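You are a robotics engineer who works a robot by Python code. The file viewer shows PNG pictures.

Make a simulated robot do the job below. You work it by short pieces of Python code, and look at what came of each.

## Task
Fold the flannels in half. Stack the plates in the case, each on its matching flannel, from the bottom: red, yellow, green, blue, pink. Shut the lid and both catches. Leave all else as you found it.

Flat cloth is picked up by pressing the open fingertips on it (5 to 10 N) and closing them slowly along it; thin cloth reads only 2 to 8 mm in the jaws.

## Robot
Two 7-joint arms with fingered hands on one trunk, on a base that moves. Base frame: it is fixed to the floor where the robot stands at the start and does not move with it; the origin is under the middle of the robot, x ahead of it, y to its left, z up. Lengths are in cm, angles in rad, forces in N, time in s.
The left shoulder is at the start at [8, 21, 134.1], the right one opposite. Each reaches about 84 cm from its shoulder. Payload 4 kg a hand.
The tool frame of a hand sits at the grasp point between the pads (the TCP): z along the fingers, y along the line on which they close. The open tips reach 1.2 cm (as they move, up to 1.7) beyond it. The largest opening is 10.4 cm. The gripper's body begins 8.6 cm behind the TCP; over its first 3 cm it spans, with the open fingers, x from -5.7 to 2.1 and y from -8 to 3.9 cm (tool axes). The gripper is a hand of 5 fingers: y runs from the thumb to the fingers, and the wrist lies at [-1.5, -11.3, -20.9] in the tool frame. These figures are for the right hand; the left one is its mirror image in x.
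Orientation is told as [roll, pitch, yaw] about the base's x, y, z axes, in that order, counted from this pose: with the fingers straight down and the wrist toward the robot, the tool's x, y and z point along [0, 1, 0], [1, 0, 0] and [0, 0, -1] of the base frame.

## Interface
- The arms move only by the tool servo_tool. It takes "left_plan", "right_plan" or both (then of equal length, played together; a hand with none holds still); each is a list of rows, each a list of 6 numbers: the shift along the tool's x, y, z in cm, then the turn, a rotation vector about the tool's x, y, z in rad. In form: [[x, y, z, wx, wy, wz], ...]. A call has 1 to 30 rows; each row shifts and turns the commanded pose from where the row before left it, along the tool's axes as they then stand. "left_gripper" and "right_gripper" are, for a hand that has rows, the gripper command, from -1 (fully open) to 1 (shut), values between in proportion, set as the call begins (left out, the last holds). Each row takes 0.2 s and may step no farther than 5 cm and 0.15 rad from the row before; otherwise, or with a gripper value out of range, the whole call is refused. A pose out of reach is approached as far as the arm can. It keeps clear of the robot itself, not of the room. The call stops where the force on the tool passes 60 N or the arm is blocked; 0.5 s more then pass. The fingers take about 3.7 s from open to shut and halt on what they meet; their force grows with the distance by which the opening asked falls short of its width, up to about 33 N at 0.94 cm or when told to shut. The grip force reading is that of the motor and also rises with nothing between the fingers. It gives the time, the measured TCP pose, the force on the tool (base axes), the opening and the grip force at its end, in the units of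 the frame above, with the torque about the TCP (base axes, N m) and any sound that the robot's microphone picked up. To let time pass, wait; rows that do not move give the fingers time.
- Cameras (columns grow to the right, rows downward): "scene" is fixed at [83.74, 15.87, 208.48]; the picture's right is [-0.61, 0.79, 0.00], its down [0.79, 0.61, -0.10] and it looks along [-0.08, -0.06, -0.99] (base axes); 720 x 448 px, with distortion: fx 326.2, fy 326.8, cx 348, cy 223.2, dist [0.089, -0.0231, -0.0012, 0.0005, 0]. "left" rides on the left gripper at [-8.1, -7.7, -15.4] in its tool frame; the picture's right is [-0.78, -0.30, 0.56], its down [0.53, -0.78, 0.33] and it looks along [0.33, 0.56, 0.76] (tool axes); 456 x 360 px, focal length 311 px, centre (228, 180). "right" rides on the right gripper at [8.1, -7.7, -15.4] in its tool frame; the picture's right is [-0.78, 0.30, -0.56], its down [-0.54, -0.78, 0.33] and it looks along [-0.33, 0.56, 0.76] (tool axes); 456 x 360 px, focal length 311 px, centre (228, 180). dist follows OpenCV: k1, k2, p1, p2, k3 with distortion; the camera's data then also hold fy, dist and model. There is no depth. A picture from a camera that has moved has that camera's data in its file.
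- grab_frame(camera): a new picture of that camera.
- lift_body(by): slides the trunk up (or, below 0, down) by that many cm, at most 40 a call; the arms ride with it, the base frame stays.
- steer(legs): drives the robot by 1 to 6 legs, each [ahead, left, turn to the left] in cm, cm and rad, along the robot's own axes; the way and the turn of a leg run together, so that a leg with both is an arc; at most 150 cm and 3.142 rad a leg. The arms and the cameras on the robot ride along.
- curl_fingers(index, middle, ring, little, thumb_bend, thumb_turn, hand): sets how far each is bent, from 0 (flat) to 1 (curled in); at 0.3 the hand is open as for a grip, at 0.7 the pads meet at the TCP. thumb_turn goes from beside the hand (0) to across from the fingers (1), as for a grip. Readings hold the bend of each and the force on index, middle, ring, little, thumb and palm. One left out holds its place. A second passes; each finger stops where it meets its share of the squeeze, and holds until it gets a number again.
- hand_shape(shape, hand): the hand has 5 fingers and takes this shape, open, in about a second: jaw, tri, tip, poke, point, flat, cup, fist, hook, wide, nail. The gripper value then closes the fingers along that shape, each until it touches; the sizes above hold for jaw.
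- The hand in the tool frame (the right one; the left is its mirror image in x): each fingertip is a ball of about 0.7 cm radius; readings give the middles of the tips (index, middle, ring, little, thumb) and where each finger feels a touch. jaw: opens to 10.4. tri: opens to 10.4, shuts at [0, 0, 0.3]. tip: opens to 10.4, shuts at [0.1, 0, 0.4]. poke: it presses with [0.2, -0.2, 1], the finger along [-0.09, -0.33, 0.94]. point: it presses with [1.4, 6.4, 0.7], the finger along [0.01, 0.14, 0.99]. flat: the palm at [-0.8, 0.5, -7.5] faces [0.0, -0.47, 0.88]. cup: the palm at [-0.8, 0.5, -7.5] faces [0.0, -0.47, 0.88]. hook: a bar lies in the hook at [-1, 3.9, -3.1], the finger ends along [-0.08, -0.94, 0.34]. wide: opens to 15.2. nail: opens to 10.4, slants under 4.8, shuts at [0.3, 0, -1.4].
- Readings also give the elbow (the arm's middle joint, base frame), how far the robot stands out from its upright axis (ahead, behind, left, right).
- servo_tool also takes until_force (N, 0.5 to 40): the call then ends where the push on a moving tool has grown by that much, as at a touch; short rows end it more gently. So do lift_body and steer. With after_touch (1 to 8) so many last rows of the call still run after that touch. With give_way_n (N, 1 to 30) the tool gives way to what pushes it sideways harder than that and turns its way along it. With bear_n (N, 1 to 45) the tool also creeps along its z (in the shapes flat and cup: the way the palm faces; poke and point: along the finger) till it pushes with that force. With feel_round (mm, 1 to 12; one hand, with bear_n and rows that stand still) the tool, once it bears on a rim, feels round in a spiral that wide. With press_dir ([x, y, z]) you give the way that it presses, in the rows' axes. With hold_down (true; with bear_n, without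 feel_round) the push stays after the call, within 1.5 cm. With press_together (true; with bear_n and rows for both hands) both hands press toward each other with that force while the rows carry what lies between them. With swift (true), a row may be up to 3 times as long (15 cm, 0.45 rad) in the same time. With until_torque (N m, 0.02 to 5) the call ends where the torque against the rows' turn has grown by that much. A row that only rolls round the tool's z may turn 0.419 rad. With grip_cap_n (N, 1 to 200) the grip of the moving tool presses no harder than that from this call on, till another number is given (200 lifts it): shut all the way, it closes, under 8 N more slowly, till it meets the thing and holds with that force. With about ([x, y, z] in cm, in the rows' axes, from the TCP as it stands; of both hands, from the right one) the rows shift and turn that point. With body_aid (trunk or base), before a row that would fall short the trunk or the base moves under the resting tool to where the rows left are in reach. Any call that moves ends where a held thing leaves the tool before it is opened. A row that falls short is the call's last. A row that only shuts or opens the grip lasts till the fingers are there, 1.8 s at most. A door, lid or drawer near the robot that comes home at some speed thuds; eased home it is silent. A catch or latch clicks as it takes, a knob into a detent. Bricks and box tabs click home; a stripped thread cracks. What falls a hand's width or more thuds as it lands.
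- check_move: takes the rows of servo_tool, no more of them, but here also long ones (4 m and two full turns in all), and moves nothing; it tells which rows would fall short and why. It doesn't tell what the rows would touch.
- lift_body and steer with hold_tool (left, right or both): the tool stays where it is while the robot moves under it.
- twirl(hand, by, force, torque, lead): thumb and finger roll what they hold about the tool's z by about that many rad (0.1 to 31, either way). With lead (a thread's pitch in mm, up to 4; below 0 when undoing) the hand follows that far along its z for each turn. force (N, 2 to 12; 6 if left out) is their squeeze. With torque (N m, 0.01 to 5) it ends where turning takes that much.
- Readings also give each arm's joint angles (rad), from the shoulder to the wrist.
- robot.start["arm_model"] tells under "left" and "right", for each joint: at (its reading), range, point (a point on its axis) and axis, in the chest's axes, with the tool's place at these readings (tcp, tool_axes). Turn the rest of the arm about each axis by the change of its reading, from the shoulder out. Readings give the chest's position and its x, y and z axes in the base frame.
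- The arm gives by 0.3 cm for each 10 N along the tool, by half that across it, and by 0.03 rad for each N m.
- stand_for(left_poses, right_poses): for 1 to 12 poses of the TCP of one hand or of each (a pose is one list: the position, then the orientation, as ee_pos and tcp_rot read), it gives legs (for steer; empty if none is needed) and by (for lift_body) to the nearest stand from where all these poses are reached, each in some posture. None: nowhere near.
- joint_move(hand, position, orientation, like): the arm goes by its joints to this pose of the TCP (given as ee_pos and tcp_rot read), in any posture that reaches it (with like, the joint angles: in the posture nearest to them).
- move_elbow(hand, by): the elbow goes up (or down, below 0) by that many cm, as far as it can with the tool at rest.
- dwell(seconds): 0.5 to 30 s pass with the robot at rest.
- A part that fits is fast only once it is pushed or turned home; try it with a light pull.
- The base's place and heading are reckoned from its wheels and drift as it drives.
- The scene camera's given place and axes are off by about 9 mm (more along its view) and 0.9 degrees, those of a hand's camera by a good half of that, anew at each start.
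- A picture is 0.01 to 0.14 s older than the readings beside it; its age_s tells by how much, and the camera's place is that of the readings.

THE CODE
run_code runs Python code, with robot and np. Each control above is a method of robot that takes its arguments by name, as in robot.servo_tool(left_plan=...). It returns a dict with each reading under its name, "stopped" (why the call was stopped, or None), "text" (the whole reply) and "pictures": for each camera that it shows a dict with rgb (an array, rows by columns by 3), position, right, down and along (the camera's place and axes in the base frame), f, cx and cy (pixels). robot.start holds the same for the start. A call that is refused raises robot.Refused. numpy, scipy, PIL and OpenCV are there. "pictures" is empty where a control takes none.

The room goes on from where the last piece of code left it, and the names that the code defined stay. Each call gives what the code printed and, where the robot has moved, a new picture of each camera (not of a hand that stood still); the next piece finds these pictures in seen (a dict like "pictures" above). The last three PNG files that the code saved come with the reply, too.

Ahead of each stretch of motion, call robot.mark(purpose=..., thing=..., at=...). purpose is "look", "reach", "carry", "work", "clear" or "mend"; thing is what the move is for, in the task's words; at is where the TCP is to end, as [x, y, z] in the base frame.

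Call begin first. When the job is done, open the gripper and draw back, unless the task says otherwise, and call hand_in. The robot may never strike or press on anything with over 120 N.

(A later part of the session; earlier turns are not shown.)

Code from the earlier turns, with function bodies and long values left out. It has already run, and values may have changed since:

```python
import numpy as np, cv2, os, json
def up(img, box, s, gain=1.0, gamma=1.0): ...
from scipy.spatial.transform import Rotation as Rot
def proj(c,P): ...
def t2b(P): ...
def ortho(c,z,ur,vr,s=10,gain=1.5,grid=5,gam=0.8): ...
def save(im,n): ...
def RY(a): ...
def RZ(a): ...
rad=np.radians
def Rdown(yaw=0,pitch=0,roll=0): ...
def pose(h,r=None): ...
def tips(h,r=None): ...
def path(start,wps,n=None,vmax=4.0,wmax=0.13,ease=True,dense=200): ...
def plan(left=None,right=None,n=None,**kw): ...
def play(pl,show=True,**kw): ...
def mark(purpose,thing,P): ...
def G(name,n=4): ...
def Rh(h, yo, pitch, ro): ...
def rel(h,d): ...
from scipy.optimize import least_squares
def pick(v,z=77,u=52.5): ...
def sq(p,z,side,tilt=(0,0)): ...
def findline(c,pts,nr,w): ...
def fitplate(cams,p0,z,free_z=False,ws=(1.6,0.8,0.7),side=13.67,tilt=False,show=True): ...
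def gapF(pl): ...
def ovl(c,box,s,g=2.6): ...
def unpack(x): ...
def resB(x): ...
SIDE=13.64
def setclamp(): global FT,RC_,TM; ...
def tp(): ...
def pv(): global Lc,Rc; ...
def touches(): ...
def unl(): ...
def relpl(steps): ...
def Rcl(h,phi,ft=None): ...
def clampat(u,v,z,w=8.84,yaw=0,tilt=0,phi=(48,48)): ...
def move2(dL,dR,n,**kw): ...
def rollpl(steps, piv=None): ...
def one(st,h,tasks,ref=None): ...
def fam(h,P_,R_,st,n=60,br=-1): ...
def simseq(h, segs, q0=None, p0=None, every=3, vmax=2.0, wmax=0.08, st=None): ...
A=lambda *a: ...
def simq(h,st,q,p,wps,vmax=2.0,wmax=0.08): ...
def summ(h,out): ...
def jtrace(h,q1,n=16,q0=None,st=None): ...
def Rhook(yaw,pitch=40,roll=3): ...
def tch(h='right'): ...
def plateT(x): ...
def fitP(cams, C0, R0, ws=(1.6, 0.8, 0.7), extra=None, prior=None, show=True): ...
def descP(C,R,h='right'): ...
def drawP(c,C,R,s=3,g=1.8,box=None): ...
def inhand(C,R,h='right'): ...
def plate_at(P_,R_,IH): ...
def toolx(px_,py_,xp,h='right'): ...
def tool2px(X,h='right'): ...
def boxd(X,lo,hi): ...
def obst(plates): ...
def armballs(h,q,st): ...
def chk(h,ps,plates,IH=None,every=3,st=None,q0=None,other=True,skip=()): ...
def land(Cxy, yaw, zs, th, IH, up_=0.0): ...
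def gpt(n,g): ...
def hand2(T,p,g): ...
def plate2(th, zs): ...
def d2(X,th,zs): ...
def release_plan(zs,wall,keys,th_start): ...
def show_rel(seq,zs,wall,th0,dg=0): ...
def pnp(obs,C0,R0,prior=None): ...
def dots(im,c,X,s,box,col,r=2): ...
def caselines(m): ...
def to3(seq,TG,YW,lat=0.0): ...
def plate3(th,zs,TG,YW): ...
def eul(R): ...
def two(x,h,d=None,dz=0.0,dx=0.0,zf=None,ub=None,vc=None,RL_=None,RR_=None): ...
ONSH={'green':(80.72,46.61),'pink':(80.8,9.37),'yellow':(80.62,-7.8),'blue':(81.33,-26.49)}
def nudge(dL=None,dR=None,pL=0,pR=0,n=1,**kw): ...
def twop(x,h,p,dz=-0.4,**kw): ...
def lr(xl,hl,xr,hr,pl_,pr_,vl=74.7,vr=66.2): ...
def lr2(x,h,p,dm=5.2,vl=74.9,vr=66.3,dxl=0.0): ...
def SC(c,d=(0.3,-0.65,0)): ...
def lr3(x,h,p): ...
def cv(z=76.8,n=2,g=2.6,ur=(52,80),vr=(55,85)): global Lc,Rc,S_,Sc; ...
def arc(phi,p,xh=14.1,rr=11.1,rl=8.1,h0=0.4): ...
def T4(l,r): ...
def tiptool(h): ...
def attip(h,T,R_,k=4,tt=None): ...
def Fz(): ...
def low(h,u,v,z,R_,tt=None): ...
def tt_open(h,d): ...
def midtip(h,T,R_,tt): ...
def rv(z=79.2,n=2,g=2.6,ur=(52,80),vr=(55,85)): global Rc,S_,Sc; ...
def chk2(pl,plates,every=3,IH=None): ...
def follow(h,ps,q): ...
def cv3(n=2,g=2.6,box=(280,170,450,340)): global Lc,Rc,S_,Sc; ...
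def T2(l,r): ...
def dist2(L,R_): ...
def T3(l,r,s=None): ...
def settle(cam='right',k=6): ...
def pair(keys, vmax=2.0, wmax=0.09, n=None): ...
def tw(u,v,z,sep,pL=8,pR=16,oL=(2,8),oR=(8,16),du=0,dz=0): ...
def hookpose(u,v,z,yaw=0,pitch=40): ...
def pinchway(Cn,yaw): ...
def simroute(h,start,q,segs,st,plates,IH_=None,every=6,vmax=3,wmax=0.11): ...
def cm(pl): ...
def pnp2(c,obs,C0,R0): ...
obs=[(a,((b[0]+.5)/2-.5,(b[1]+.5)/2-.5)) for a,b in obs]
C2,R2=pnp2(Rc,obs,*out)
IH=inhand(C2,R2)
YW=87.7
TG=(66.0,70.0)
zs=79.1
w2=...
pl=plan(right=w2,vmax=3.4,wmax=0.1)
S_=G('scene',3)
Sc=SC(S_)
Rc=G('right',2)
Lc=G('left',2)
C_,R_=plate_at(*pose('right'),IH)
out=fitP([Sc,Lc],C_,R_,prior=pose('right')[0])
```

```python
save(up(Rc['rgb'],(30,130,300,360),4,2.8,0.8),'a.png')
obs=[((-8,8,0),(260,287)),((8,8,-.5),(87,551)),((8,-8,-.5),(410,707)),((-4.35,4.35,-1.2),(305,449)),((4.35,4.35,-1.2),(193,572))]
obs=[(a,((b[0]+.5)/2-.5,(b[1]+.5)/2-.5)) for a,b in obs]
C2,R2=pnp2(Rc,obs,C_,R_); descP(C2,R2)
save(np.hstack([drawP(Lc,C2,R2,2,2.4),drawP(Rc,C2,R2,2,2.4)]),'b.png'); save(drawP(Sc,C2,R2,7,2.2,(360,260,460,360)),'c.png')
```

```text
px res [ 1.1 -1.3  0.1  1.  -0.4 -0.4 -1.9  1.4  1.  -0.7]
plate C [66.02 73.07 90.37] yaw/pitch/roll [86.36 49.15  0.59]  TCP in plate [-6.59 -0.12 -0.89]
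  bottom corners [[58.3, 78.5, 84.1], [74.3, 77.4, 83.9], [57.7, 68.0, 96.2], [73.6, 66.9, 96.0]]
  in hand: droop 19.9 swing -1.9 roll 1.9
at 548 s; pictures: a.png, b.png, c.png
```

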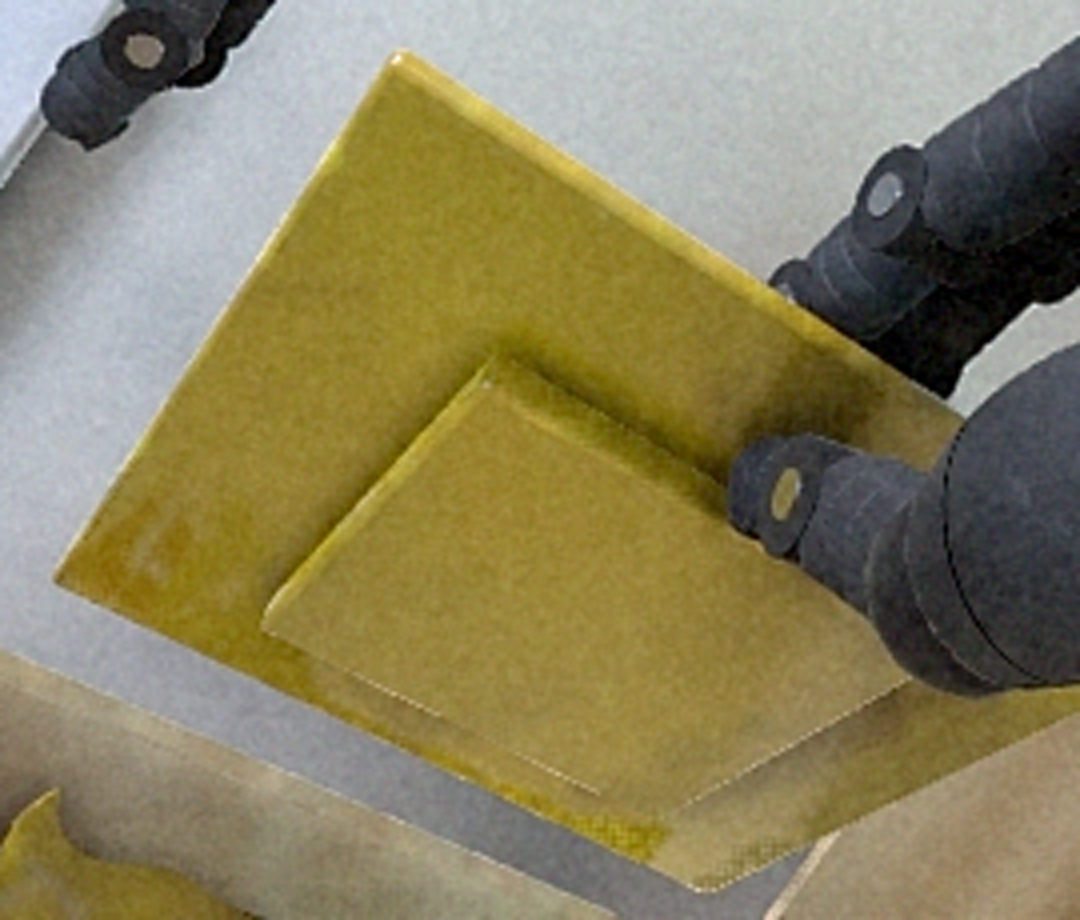

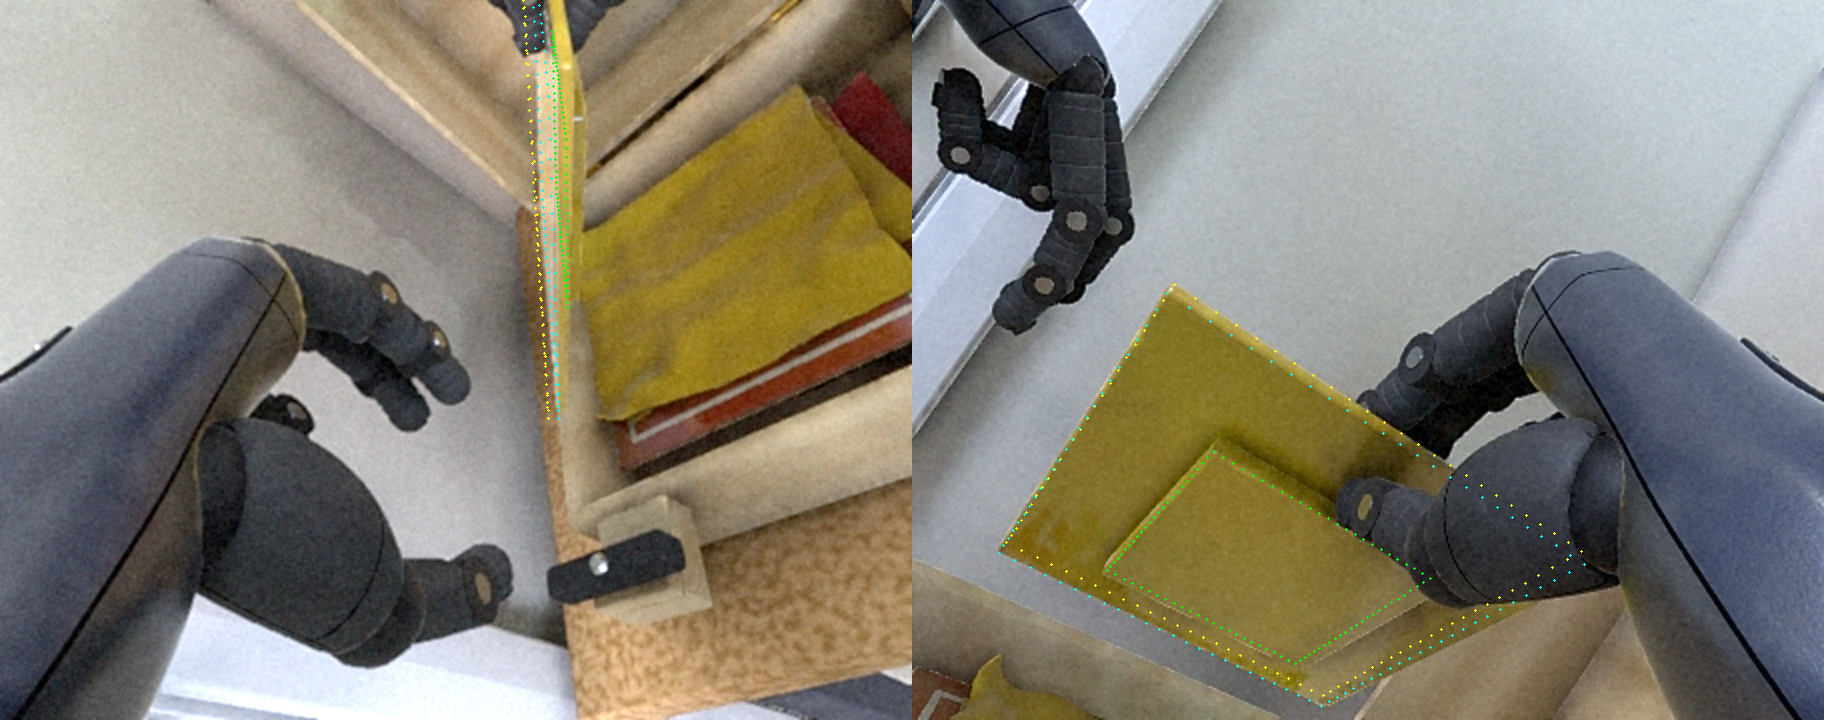

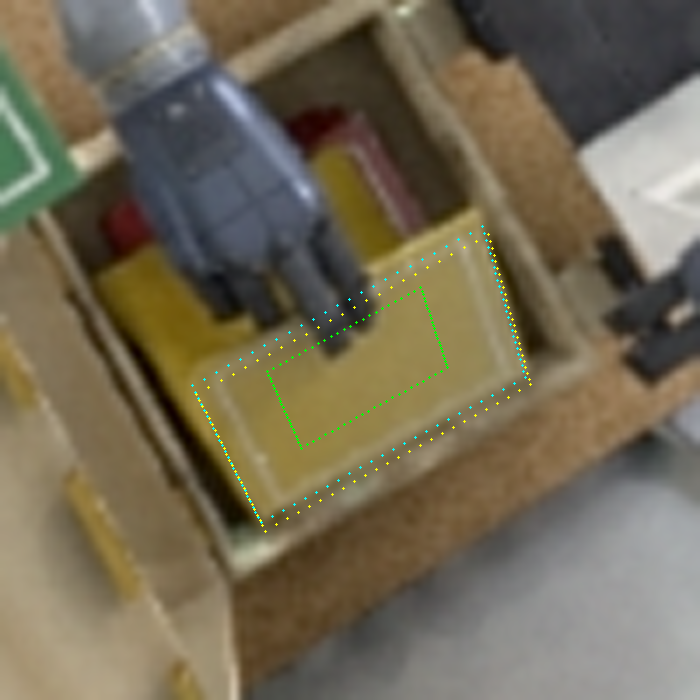

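```python
def pnp3(obs,C0,R0,zt=-0.35):
    Ph=pose('right')[0]
    def res(y):
        Rr=R0@Rot.from_rotvec(y[3:]).as_matrix(); Cc=C0+y[:3]; e=[]
        for c,X,U,w in obs: e+=list((proj(c,t2b(Rr@np.array(X,float)+Cc))[0]-U)*w)
        e.append(((Rr.T@(Ph-Cc))[2]-zt)*15); return np.array(e)
    s=least_squares(res,np.zeros(6)); print('res',np.round(s.fun,1)); return C0+s.x[:3],R0@Rot.from_rotvec(s.x[3:]).as_matrix()
f4=lambda p:((p[0]+.5)/4-.5+30,(p[1]+.5)/4-.5+130); f7=lambda p:((p[0]+.5)/7-.5+360,(p[1]+.5)/7-.5+260)
ob=[(Rc,(-8,8,0),f4((400,46)),1),(Rc,(8,8,-.5),f4((52,582)),1),(Rc,(8,-8,-.5),f4((703,893)),1),(Rc,(-4.35,4.35,-1.2),f4((488,380)),.6),(Rc,(4.35,4.35,-1.2),f4((260,626)),.6),
    (Sc,(-8,8,0),f7((482,213)),2),(Sc,(-8,-8,0),f7((183,372)),2),(Sc,(8,-8,0),f7((265,516)),2),(Sc,(8,8,0),f7((525,366)),2)]
C2,R2=pnp3(ob,C_,R_); descP(C2,R2)
save(np.hstack([drawP(Lc,C2,R2,2,2.4),drawP(Rc,C2,R2,2,2.4)]),'b.png'); save(drawP(Sc,C2,R2,7,2.2,(360,260,460,360)),'c.png')
```

```text
res [ 0.4 -1.6 -1.2  0.3  0.7  0.4 -0.5  1.4  1.1 -0.3 -0.8  0.6  1.7  1.4 -0.5  1.3  0.8  1.8  1.6]
plate C [65.86 72.28 90.53] yaw/pitch/roll [86.76 47.73  0.59]  TCP in plate [-5.96 -0.2  -0.24]
  bottom corners [[58.2, 77.8, 84.3], [74.1, 76.8, 84.2], [57.5, 67.1, 96.2], [73.5, 66.0, 96.1]]
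  in hand: droop 18.4 swing -1.7 roll 1.7
at 548 s; pictures: b.png, c.png
```

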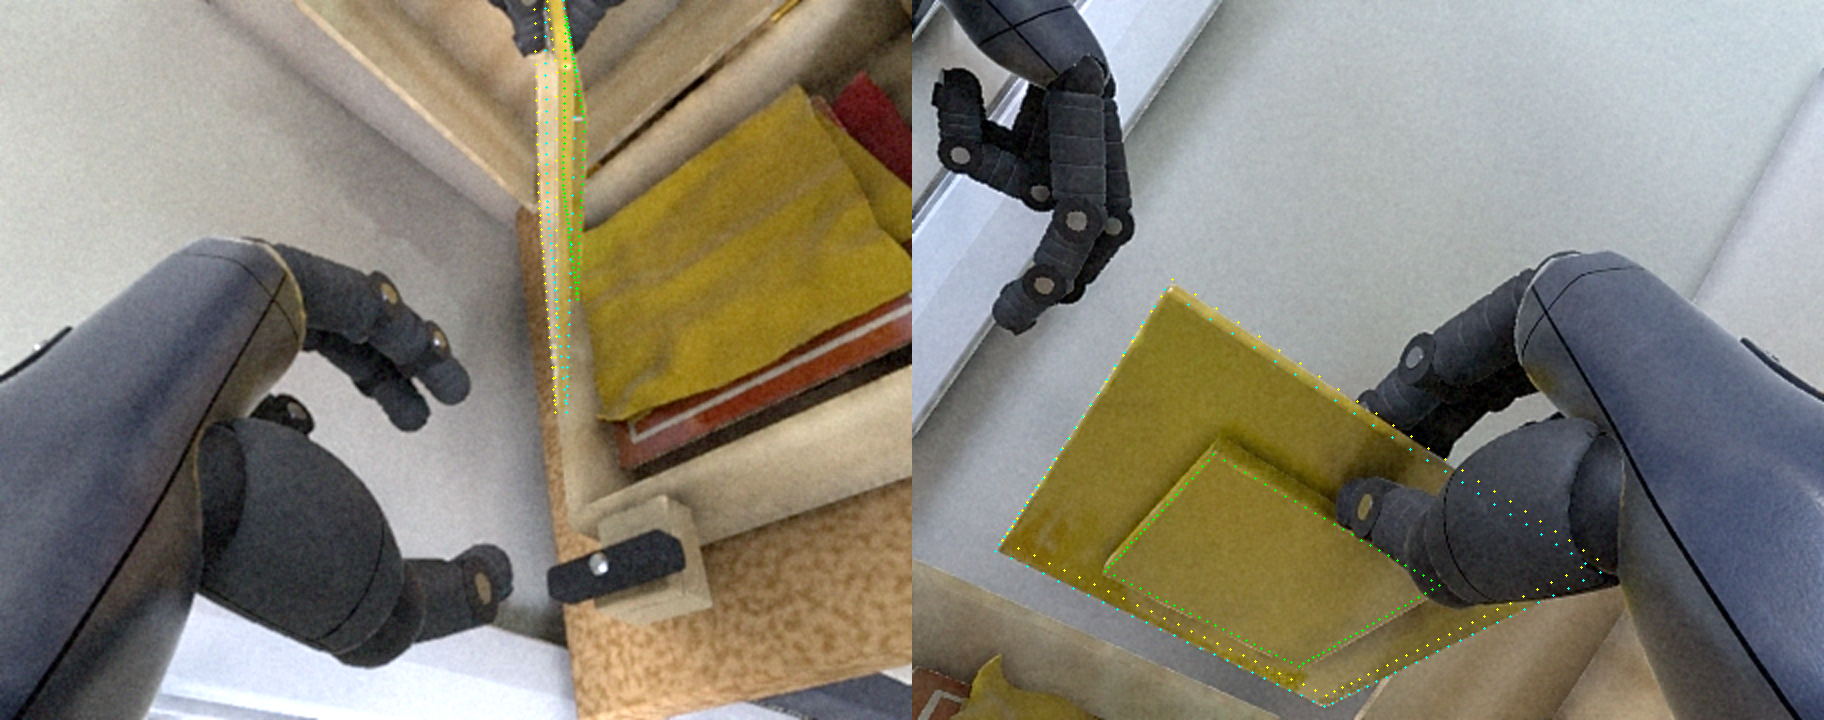

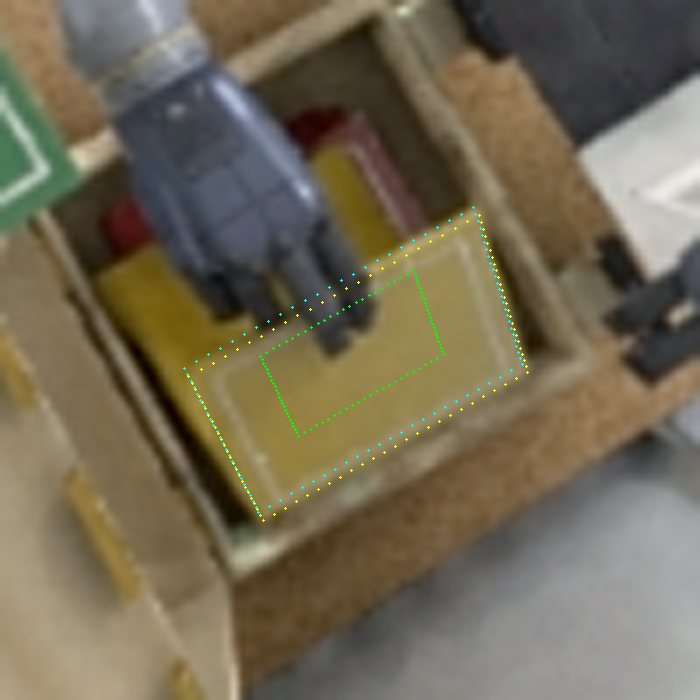

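```python
IH=inhand(C2,R2); TG=(65.9,70.3); YW=87.7
wl_=[land(TG,YW,zs,42,IH,2.2),land(TG,YW,zs,38,IH,0.4),land(TG,YW,zs,37.5,IH,-0.15)]
pl=plan(right=wl_,vmax=1.0,wmax=0.04); chk('right',pl['right'],ONSH,IH,every=3); t_=cm(pl); print(t_[0])
if t_[0].startswith('every'):
    mark('carry','yellow plate',wl_[-1][0])
    r=play(pl); S_=G('scene',3); Sc=SC(S_); Rc=G('right',2); Lc=G('left',2)
    C_,R_=plate_at(*pose('right'),IH); descP(C_,R_); print(eul(pose('right')[1]),tips('right')[[0,1,4]])
    save(np.hstack([drawP(Lc,C_,R_,2,2.4),drawP(Rc,C_,R_,2,2.4)]),'b.png'); save(drawP(Sc,C_,R_,7,2.2,(360,260,460,360)),'c.png')
```

```text
0 [65.8 68.1 94.5] q [-0.1  0.8 -0.7  1.   2.2 -0.8 -1.6] dq0.04  hand 6.6 lidmid#5 plate 2.4 lidlo
 3 [66.  68.1 92.1] q [-0.1  0.7 -0.6  0.9  2.3 -0.9 -1.8] dq0.07  hand 6.0 lidlo#4 plate 1.4 cB
 4 [66.  68.1 91.2] q [-0.1  0.7 -0.6  0.9  2.3 -0.9 -1.9] dq0.06  hand 5.6 lidlo#4 plate 1.0 cL
 5 [66.  68.  90.3] q [-0.2  0.7 -0.6  0.8  2.3 -0.9 -1.9] dq0.06  hand 5.4 lidlo#4 plate 0.7 cL
 6 [66.  67.8 89.5] q [-0.2  0.7 -0.5  0.8  2.4 -1.  -2. ] dq0.05  hand 4.8 cR#4 plate 0.7 cL
 7 [66.  67.5 88.6] q [-0.2  0.7 -0.5  0.7  2.4 -1.  -2. ] dq0.05  hand 3.9 cR#4 plate 0.8 cL
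 8 [66.  67.4 88. ] q [-0.2  0.7 -0.5  0.7  2.4 -1.  -2.1] dq0.04  hand 2.9 table#2 plate 0.8 cL
 9 [66.  67.4 87.7] q [-0.2  0.7 -0.5  0.7  2.4 -1.1 -2.1] dq0.02  hand 2.5 table#2 plate 0.8 cL
every row is in reach
t 550.5 stopped None stand [ 16.81  39.08   8.35 112.91]
  | right joints allow a turn about the tool's z of: [1.571, -1.047]
  | stops so far: 2, the hardest at 64 N
  right tcp [66.01 67.45 87.66] F [ 1.23  1.61 -2.9 ] gap 0.0 ff [17.0, 15.9, 0.0, 0.1, 38.1, 0.0] el [44.69 24.76 88.7 ] q [-0.23  0.69 -0.47  0.7   2.4  -1.04 -2.07]
plate C [66.02 72.34 84.24] yaw/pitch/roll [87.52 37.37  0.03]  TCP in plate [-5.96 -0.2  -0.24]
  bottom corners [[58.3, 78.7, 79.0], [74.3, 78.0, 79.0], [57.7, 66.0, 88.7], [73.7, 65.3, 88.7]]
  in hand: droop 18.4 swing -1.7 roll 1.7
[ 93 -71  -3] [[65.23 68.01 88.1 ]
 [66.98 68.06 88.09]
 [65.91 67.4  87.01]]
at 551 s; pictures: scene, right, b.png, c.png
```

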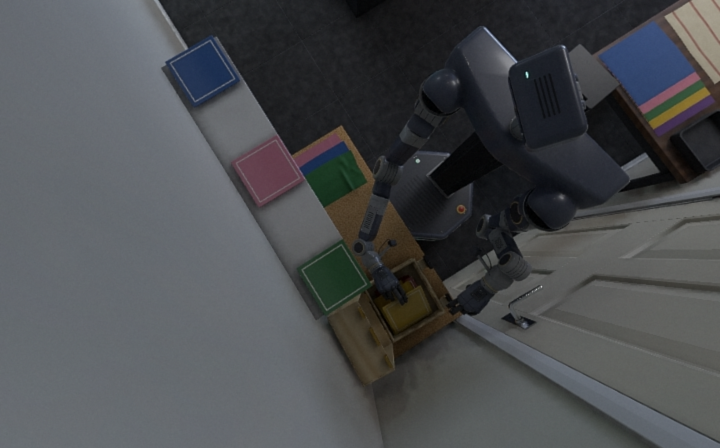

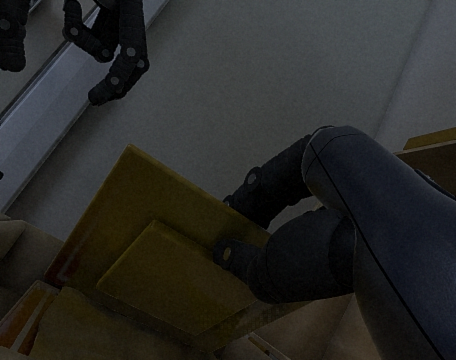

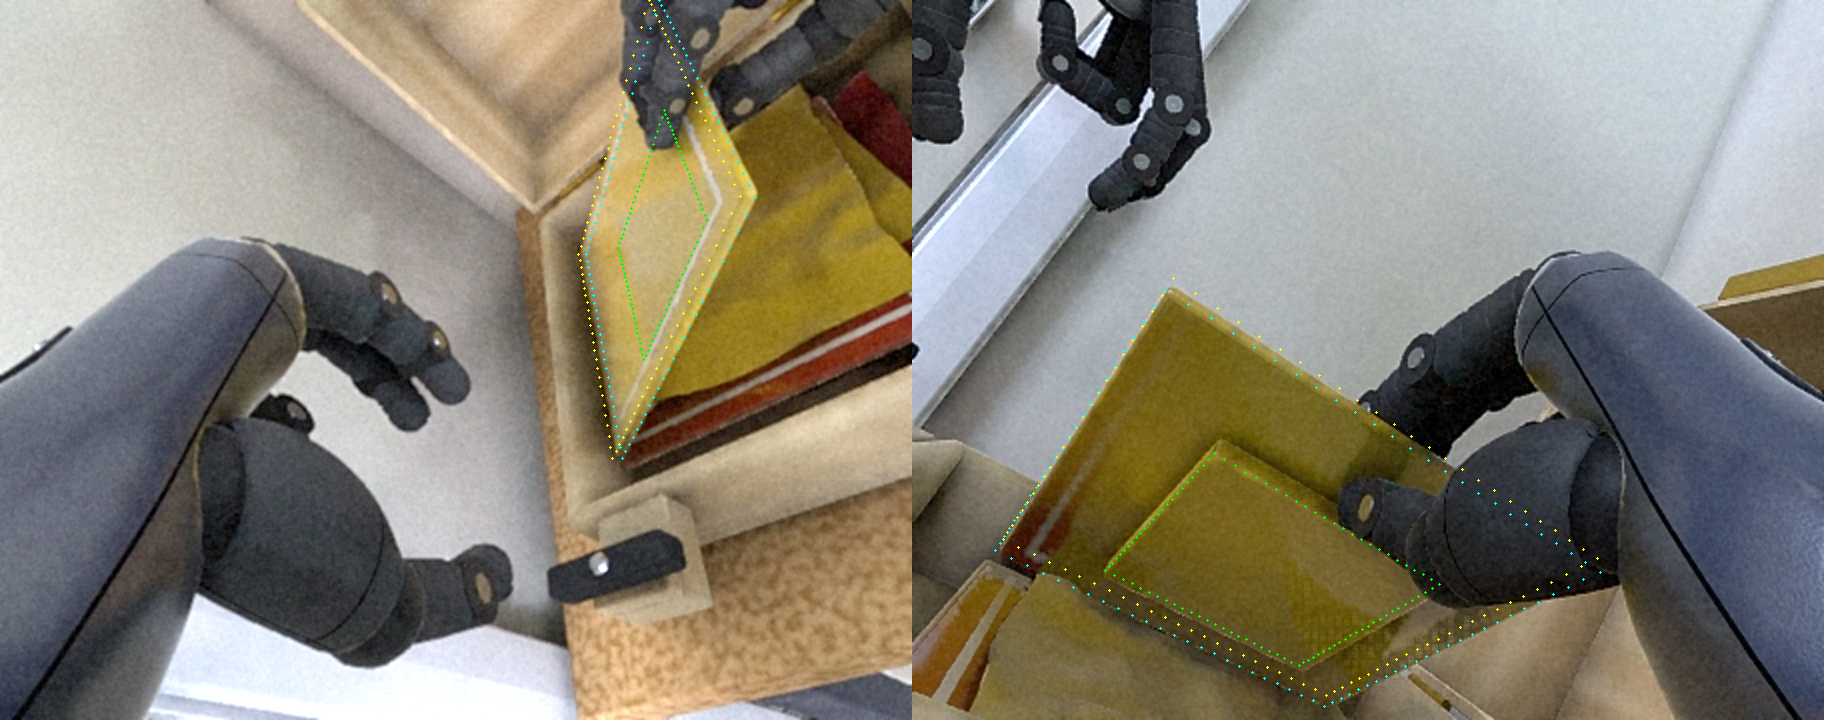

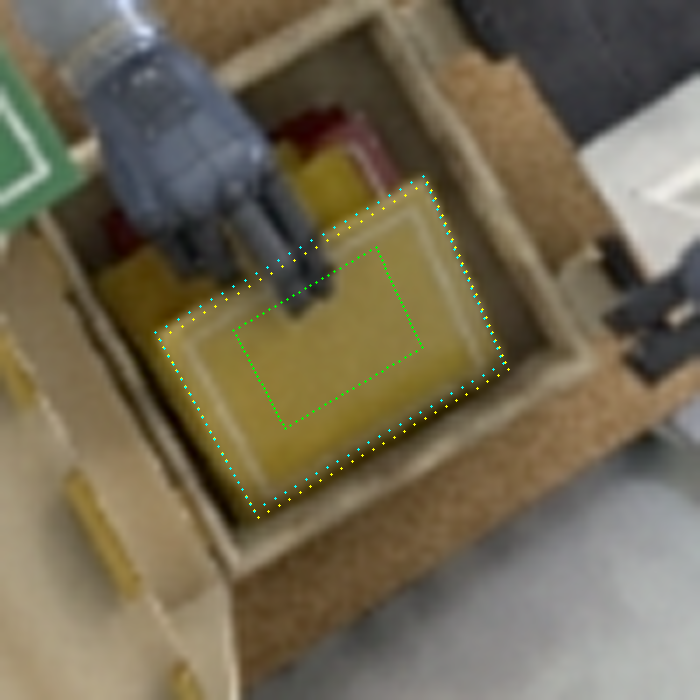

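```python
def relseq(th0,p0,d0):
    k1=np.array([(th0,p0,1.35,d0,.6),(th0-2,p0-5,2.8,d0-.25,.68),(31,55,5.05,1.7,.72)])
    g=np.clip(1.35+2.85*(0.2*np.arange(1,9)-0.3),1.35,5.05)
    A1=np.array([np.interp(g,k1[:,2],k1[:,j]) for j in range(5)]).T
    k2=np.array([(31,55,5.05,1.7,.72),(27.5,48,6.1,1.9,.75),(21.5,37,7.8,1.2,.9),(13,24,8.8,.55,1),(7,15,8.8,.1,.85),(3.5,12,8.8,-.3,.5),(2,11,8.8,-.75,.12)])
    rows=np.array([0,2,5,9,12,14.5,17]); A2=np.array([np.interp(np.arange(1,18),rows,k2[:,j]) for j in range(5)]).T
    return [tuple(a) for a in A1],[tuple(a) for a in A2]
k1,k2=relseq(36.8,70,2.55)
s1=release_plan(zs,0,k1,37); s2=release_plan(zs,0,k2,31)
show_rel(s1+s2,zs,58.75-TG[1],37)
ps1,ps2=to3(s1,TG,YW,-0.15),to3(s2,TG,YW,-0.15); print(ps1[0][0],pose('right')[0])
chk('right',ps1+ps2,ONSH,every=4)
```

```text
Traceback (most recent call last):
  File "code284", line 11, in <module>
    show_rel(s1+s2,zs,58.75-TG[1],37)
    ~~~~~~~~^^^^^^^^^^^^^^^^^^^^^^^^^
  File "code152", line 32, in show_rel
    g=np.clip(g+dg,1.35,12); th,H,F=settle(T,p,g,zs,th); O,e,n=plate2(th,zs)
                                    ~~~~~~^^^^^^^^^^^^^
TypeError: settle() takes from 0 to 2 positional arguments but 5 were given
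at 551 s; pictures: none, as the robot has not moved
```

```python
import linecache, ast
still=settle
found=False
for fn in [k for k in list(linecache.cache) if str(k).startswith('code')]:
    s_=''.join(linecache.getlines(fn))
    if 'def settle(T' in s_ and 'linecache' not in s_:
        for nd in ast.parse(s_).body:
            if isinstance(nd,ast.FunctionDef) and nd.name=='settle': exec(ast.get_source_segment(s_,nd),globals()); found=fn
print(found)
show_rel(s1+s2,zs,58.75-TG[1],37)
ps1,ps2=to3(s1,TG,YW,-0.15),to3(s2,TG,YW,-0.15); print(ps1[0][0],pose('right')[0])
q_=chk('right',ps1+ps2,ONSH,every=4)
```

```text
code152
 0 T [-3.  87.3] p 70 g 1.4 th 37.2 tip [-3.1 86.7] d 2.6 wall 2.9#41 table 3.1 finger -0.4
 1 T [-3.1 87.4] p 69 g 1.6 th 36.7 tip [-3.2 86.6] d 2.5 wall 3.2#41 table 3.6 finger -0.2
 2 T [-3.2 87.6] p 67 g 2.2 th 35.8 tip [-3.4 86.5] d 2.4 wall 3.7#40 table 4.6 finger 0.4
 3 T [-3.2 87.7] p 65 g 2.8 th 34.9 tip [-3.6 86.4] d 2.3 wall 4.2#40 table 5.6 finger 1.0
 4 T [-3.3 87.9] p 63 g 3.3 th 33.9 tip [-3.9 86.2] d 2.2 wall 4.7#29 table 6.8 finger 1.5
 5 T [-3.3 88. ] p 60 g 3.9 th 32.9 tip [-4.1 86.1] d 2.0 wall 5.1#26 table 7.9 finger 2.1
 6 T [-3.4 88.1] p 58 g 4.5 th 31.9 tip [-4.4 86. ] d 1.9 wall 5.3#23 table 9.1 finger 2.7
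 7 T [-3.4 88.2] p 55 g 5.0 th 30.9 tip [-4.6 85.8] d 1.7 wall 5.4#19 table 9.1 finger 3.2
 8 T [-3.2 87.8] p 52 g 5.6 th 29.1 tip [-4.7 85.4] d 1.8 wall 5.3#17 table 8.6 finger 3.6
 9 T [-3.  87.5] p 48 g 6.1 th 27.3 tip [-4.9 84.9] d 1.9 wall 5.2#15 table 8.2 finger 4.0
10 T [-3.  87.1] p 44 g 6.7 th 25.8 tip [-5.3 84.5] d 1.7 wall 4.8#12 table 7.8 finger 4.2
11 T [-3.1 86.7] p 41 g 7.2 th 24.2 tip [-5.7 84.1] d 1.4 wall 4.5#12 table 7.3 finger 4.3
12 T [-3.1 86.3] p 37 g 7.8 th 22.6 tip [-6.1 83.7] d 1.2 wall 4.2#12 table 6.9 finger 4.3
13 T [-3.2 85.7] p 34 g 8.1 th 20.8 tip [-6.4 83.2] d 1.1 wall 3.8#12 table 6.4 finger 4.0
14 T [-3.2 85. ] p 30 g 8.3 th 19.0 tip [-6.7 82.7] d 0.9 wall 3.4#12 table 5.9 finger 3.7
15 T [-3.3 84.4] p 27 g 8.6 th 17.1 tip [-7.  82.1] d 0.8 wall 3.0#12 table 5.4 finger 3.2
16 T [-3.3 83.6] p 24 g 8.8 th 15.1 tip [-7.3 81.6] d 0.6 wall 2.6#12 table 4.8 finger 2.7
17 T [-3.4 83. ] p 21 g 8.8 th 13.4 tip [-7.5 81.1] d 0.5 wall 2.3#12 table 4.4 finger 2.1
18 T [-3.5 82.4] p 18 g 8.8 th 11.9 tip [-7.7 80.8] d 0.3 wall 2.1#12 table 4.0 finger 1.5
19 T [-3.6 81.8] p 15 g 8.8 th 10.2 tip [-7.9 80.4] d 0.1 wall 1.9#12 table 3.7 finger 0.9
20 T [-3.8 81.6] p 14 g 8.8 th 8.6 tip [-8.1 80.3] d -0.0 wall 1.7#12 table 3.5 finger 0.7
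21 T [-3.9 81.4] p 13 g 8.8 th 6.8 tip [-8.2 80.2] d -0.2 wall 1.5#12 table 3.4 finger 0.5
22 T [-4.1 81.2] p 12 g 8.8 th 5.1 tip [-8.4 80.1] d -0.4 wall 1.4#12 table 3.3 finger 0.4
23 T [-4.3 81.2] p 11 g 8.8 th 3.2 tip [-8.6 80.1] d -0.6 wall 1.3#12 table 3.3 finger 0.5
24 T [-4.4 81.2] p 11 g 8.8 th 0.0 tip [-8.8 80.1] d -0.7 wall 1.1#12 table 3.4 finger 0.7
[65.93 67.27 87.32] [66.01 67.45 87.66]
 0 [65.9 67.3 87.3] q [-0.2  0.7 -0.5  0.7  2.4 -1.  -2.1] dq0.06  hand 2.5 table#2 
 4 [65.9 67.  87.9] q [-0.1  0.7 -0.6  0.9  2.2 -0.9 -1.8] dq0.07  hand 4.8 cR#4 
 8 [65.9 67.1 87.8] q [-0.   0.7 -0.8  1.   2.  -0.7 -1.5] dq0.09  hand 6.1 lidlo#5 
12 [65.9 67.2 86.3] q [ 0.   0.9 -1.   1.1  1.8 -0.7 -1.1] dq0.10  hand 6.1 lidlo#5 
16 [65.9 67.  83.6] q [-0.   1.  -1.1  1.   1.6 -0.7 -0.8] dq0.06  hand 5.7 lidlo#5 
20 [65.9 66.5 81.6] q [-0.1  1.1 -1.2  0.9  1.5 -0.8 -0.7] dq0.01  hand 4.2 table#11 
24 [65.9 65.9 81.2] q [-0.1  1.1 -1.2  0.9  1.5 -0.8 -0.7] dq0.01  hand 3.8 table#8
at 551 s; pictures: none, as the robot has not moved
```

```python
mark('carry','yellow plate',ps2[-1][0])
r=play({'right':ps1},right_gripper=0.3); S_=G('scene',3); Sc=SC(S_); Lc=G('left',3)
def plate_tilt(TG,YW,zs,th):
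    Rp=RZ(rad(YW))@RY(rad(th)); E=A(TG[0],TG[1],zs)+RZ(rad(YW))@A(8,0,0); return E-Rp@A(8,0,-0.5),Rp
C_,R_=plate_tilt(TG,YW,zs,31); out=fitP([Sc,Lc],C_,R_); print(tips('right')[4], out[1].T@(tips('right')[4]-out[0]))
save(drawP(Lc,*out,2,2.4),'b.png'); save(drawP(Sc,*out,7,2.2,(360,260,460,360)),'c.png')
```

```text
t 552.7 stopped None stand [ 16.81  39.08   8.35 112.87]
  | right joints allow a turn about the tool's z of: [0.524, -1.745]
  | stops so far: 2, the hardest at 64 N
  right tcp [65.93 66.83 88.06] F [-0.27  0.75 -3.  ] gap 3.74 ff [0.0, 0.0, 0.0, 0.0, 1.6, 0.0] el [45.89 20.94 88.9 ] q [-0.03  0.7  -0.75  1.03  2.08 -0.73 -1.61]
n/side [ 9 23 25  7] med res 0.011
plate C [66.11 71.74 83.11] yaw/pitch/roll [87.55 31.1  -0.12]  TCP in plate [-6.77 -0.03  1.7 ]
  bottom corners [[58.4, 78.7, 78.5], [74.4, 78.0, 78.6], [57.8, 65.0, 86.8], [73.8, 64.3, 86.8]]
  in hand: droop -3.8 swing -0.1 roll 0.0
[65.93 65.45 85.72] [-6.73 -0.08 -1.01]
at 553 s; pictures: scene, right, b.png, c.png
```

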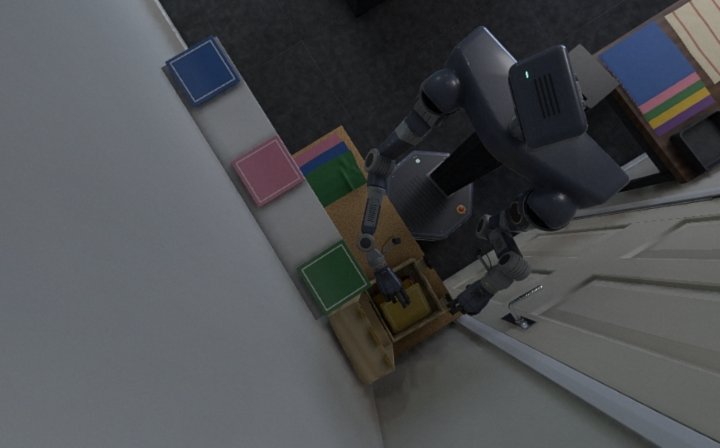

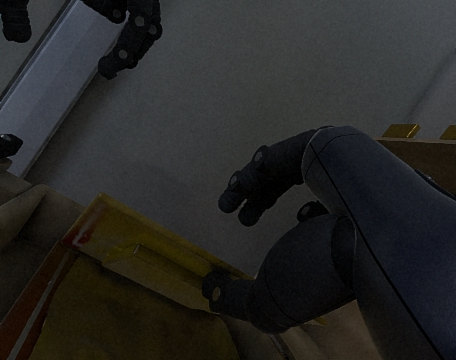

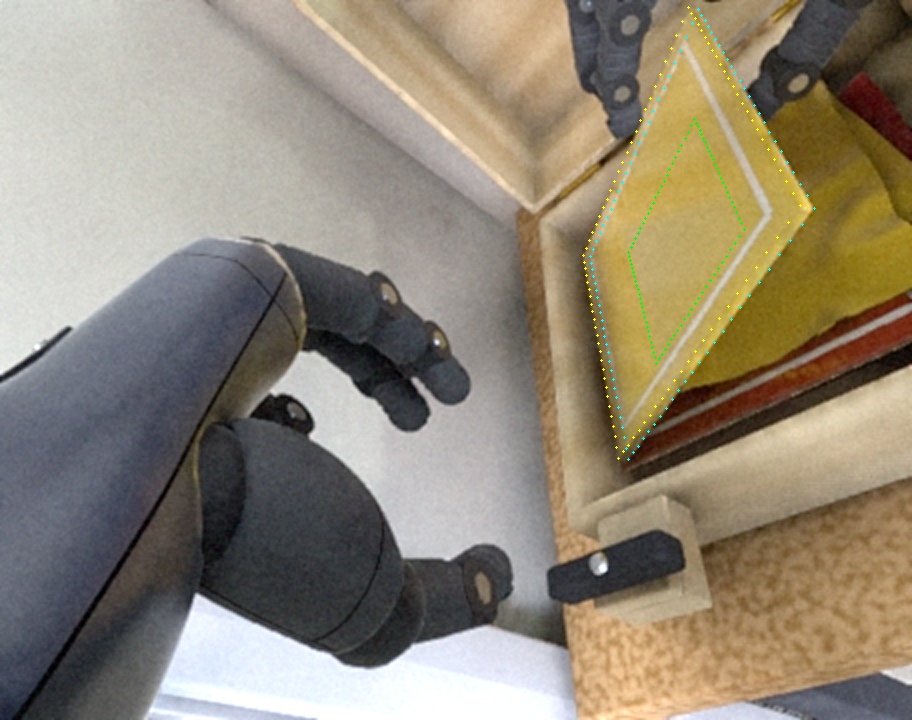

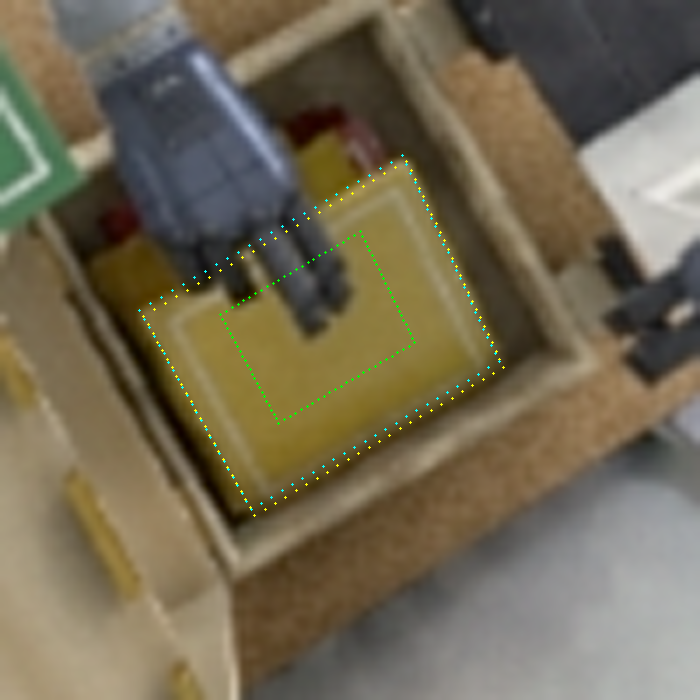

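```python
s2=release_plan(zs-0.12,0,k2,31); ps2=to3(s2,(TG[0]+0.1,TG[1]+0.15),YW,-0.15)
ps2+= [(ps2[-1][0]+A(0,-0.3,0.05),ps2[-1][1]),(ps2[-1][0]+A(0,-0.5,0.3),ps2[-1][1])]
r=play({'right':ps2},right_gripper=-0.4); S_=G('scene',3); Sc=SC(S_); Lc=G('left',3); Rc=G('right',2)
print(tips('right')[[0,1,4]])
x=fitplate([Sc,Lc,Rc],(TG[0],TG[1]+0.2,rad(-2.3)),80.3,side=SIDE,free_z=True,tilt=True)
save(np.hstack([up(Lc['rgb'],(0,0,456,360),2,2.4,0.75),up(Rc['rgb'],(0,0,456,360),2,2.4,0.75)]),'b.png')
```

```text
t 557.5 stopped None stand [ 16.81  39.08   8.35 112.92]
  | right joints allow a turn about the tool's z of: [2.443, -0.698]
  | stops so far: 2, the hardest at 64 N
  right tcp [65.94 65.59 81.45] F [0.93 0.65 0.  ] gap 7.37 ff [0.0, 0.1, 0.0, 0.2, 0.0, 0.0] el [ 54.89  22.56 100.2 ] q [-0.05  1.15 -1.31  0.96  1.52 -0.78 -0.61]
[[65.21 69.93 81.89]
 [66.93 69.83 81.86]
 [65.81 61.36 80.31]]
plate u 66.15 v 71.04 yaw -3.15 z 80.10 tilt 0.6 0.2 n/side [31 44 37 39] med res 0.022
at 558 s; pictures: scene, right, b.png
```

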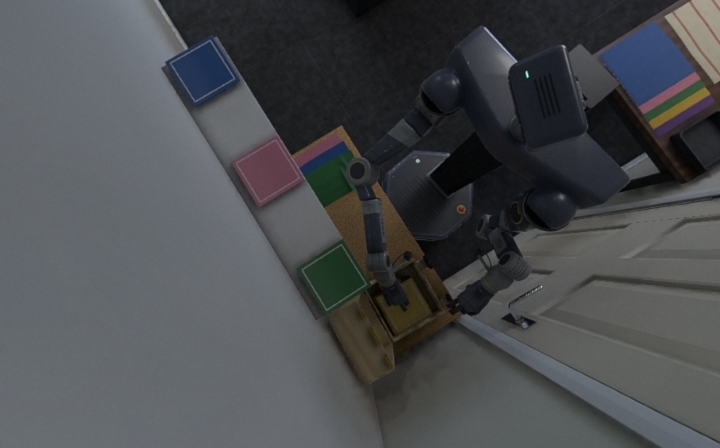

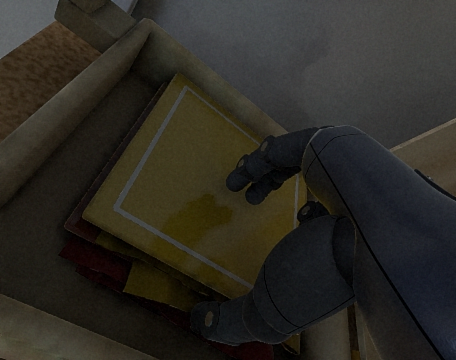

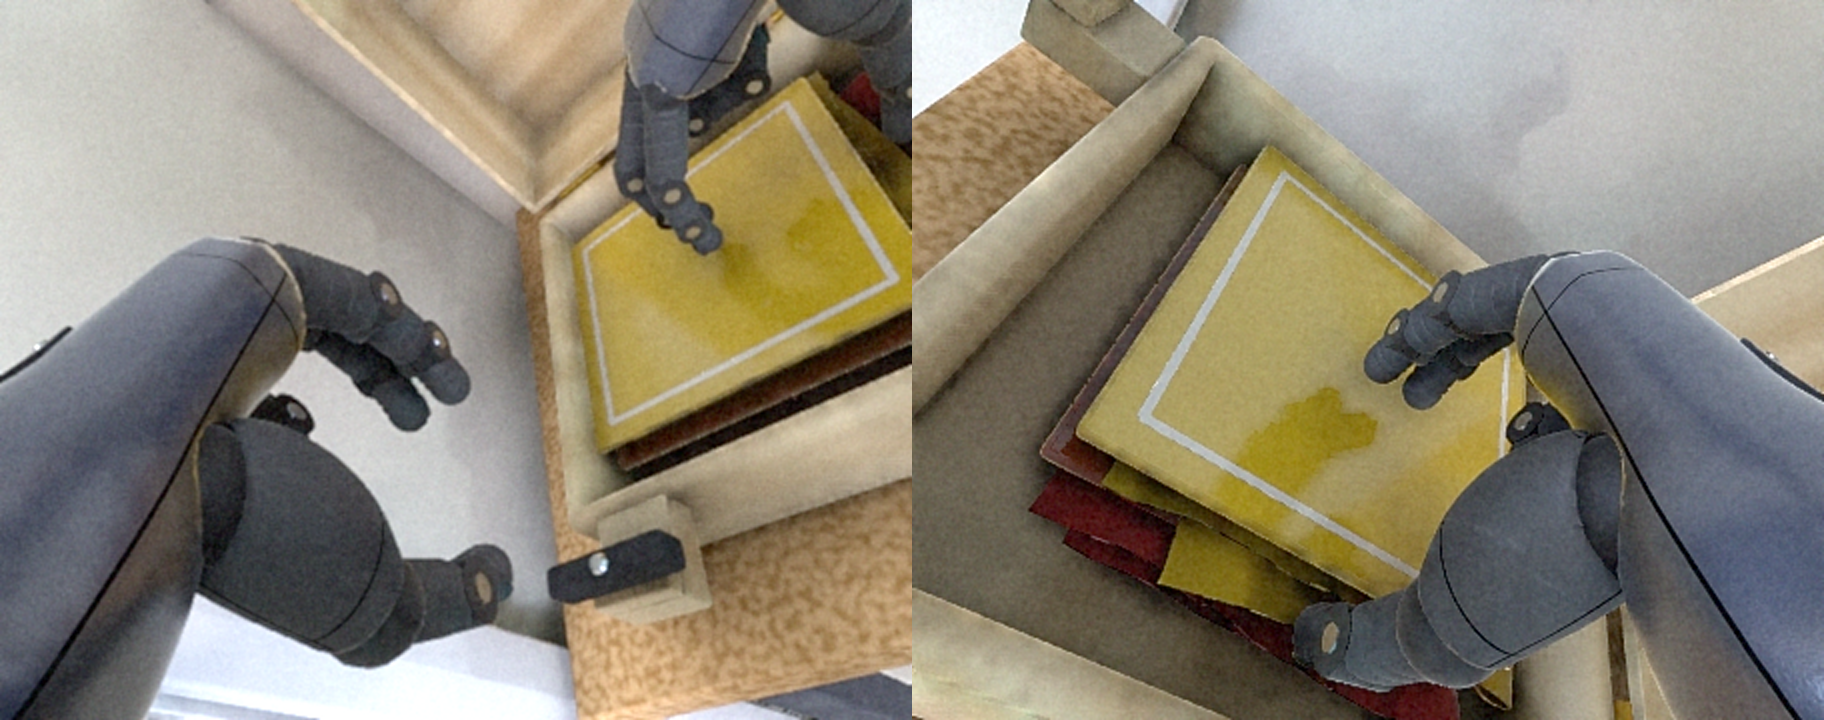

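```python
ZTOP=80.2
S_=G('scene',4); save(ortho(S_,76.6,(45,75),(-6,30),28,2.2),'a.png')
for yl,rl,yr,rr in[(10,12,10,12),(10,11,10,13),(12,11,12,11),(8,13,8,13)]:
    print(yl,rl,yr,rr,[round(dist2((A(66,20,78),Rh('left',yl,p,rl)),(A(66,8,78),Rh('right',yr,p,rr)))[0],2) for p in(2,8)])
PR=pose('right'); PL=pose('left')
HL=(A(64,20.3,85),Rh('left',10,4,13)); HR=(A(64,7.3,87),Rh('right',10,4,14))
wr=[(PR[0]+A(0,-0.3,5),PR[1]),(A(64.5,59,92),Rdown(65,12)),(A(63.5,38,93),Rh('right',22,8,10)),(A(63.5,16,90),Rh('right',10,5,14)),HR]
wl=[(A(54,70,94),Rh('left',0,16,-2)),(A(60,50,94),Rh('left',8,10,10)),(A(63,30,90),Rh('left',10,6,13)),HL]
pr=path(PR,wr,vmax=4.2,wmax=0.13); pl_=path(PL,wl,vmax=4.2,wmax=0.13)
k=max(0,len(pr)-len(pl_)+2); n=max(len(pr),len(pl_)+k)
pl={'right':pr+[pr[-1]]*(n-len(pr)),'left':[PL]*k+pl_+[pl_[-1]]*(n-k-len(pl_))}
print(n,k,chk2(pl,ONSH,every=3)); print(cm(pl)[0])
```

```text
10 12 10 12 [np.float64(1.52), np.float64(2.13)]
10 11 10 13 [np.float64(1.53), np.float64(2.13)]
12 11 12 11 [np.float64(1.59), np.float64(2.32)]
8 13 8 13 [np.float64(1.47), np.float64(1.96)]
 0  l [51.  76.5 92.8] q[ 0.9  0.2 -0.4  2.4  0.3 -1.6 -0.4] 3.4 lever#4 r [65.9 65.6 82.9] q[-0.   1.2 -1.3  1.   1.5 -0.8 -0.6] 1.5 cR#11 | apart 13.1
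 3  l [51.  76.5 92.8] q[ 0.9  0.2 -0.4  2.4  0.3 -1.6 -0.4] 3.4 lever#4 r [65.1 62.3 90.6] q[ 0.1  1.3 -1.4  1.3  1.3 -0.8  0. ] 4.8 shelf#2 | apart 12.9
 6  l [52.9 72.7 93.7] q[ 0.9  0.3 -0.5  2.4  0.4 -1.7 -0.2] 5.8 lever#3 r [64.1 54.  92.5] q[ 0.4  1.3 -1.4  1.7  0.9 -1.   0.6] 7.8 shelf#5 | apart 12.2
 9  l [56.9 61.7 94. ] q[ 0.6  0.4 -0.6  2.3  0.4 -1.7  0.1] 6.9 k1#11 r [63.6 42.9 93. ] q[ 0.7  1.3 -1.4  2.   0.8 -1.2  0.9] 8.4 shelf#5 | apart 10.0
12  l [59.9 50.3 94. ] q[ 0.3  0.6 -0.7  2.1  0.3 -1.7  0.4] 9.9 k1#20 r [63.5 31.1 92.6] q[ 1.1  1.2 -1.5  2.2  0.9 -1.2  0.9] 9.0 shelf#5 | apart 10.2
15  l [61.9 38.7 92.5] q[-0.   0.7 -0.8  1.9  0.2 -1.6  0.7] 5.6 k1#18 r [63.5 19.2 90.7] q[ 1.6  1.2 -1.5  2.1  1.1 -1.1  0.5] 10.4 shelf#5 | apart 10.2
18  l [63.3 27.5 89.1] q[-0.3  0.8 -0.8  1.6  0.2 -1.5  0.9] 4.3 k1#18 r [63.9  8.6 87.5] q[ 1.8  1.2 -1.5  1.9  1.4 -1.   0.1] 9.8 table#11 | apart 9.7
21  l [64.  20.3 85. ] q[-0.5  0.9 -0.8  1.3  0.1 -1.3  1. ] 5.7 k1#18 r [64.   7.3 87. ] q[ 1.8  1.2 -1.5  1.8  1.4 -1.   0. ] 9.3 table#11 | apart 3.9
22 5 1.4582518060465781
every row is in reach
at 558 s; pictures: scene, a.png
```

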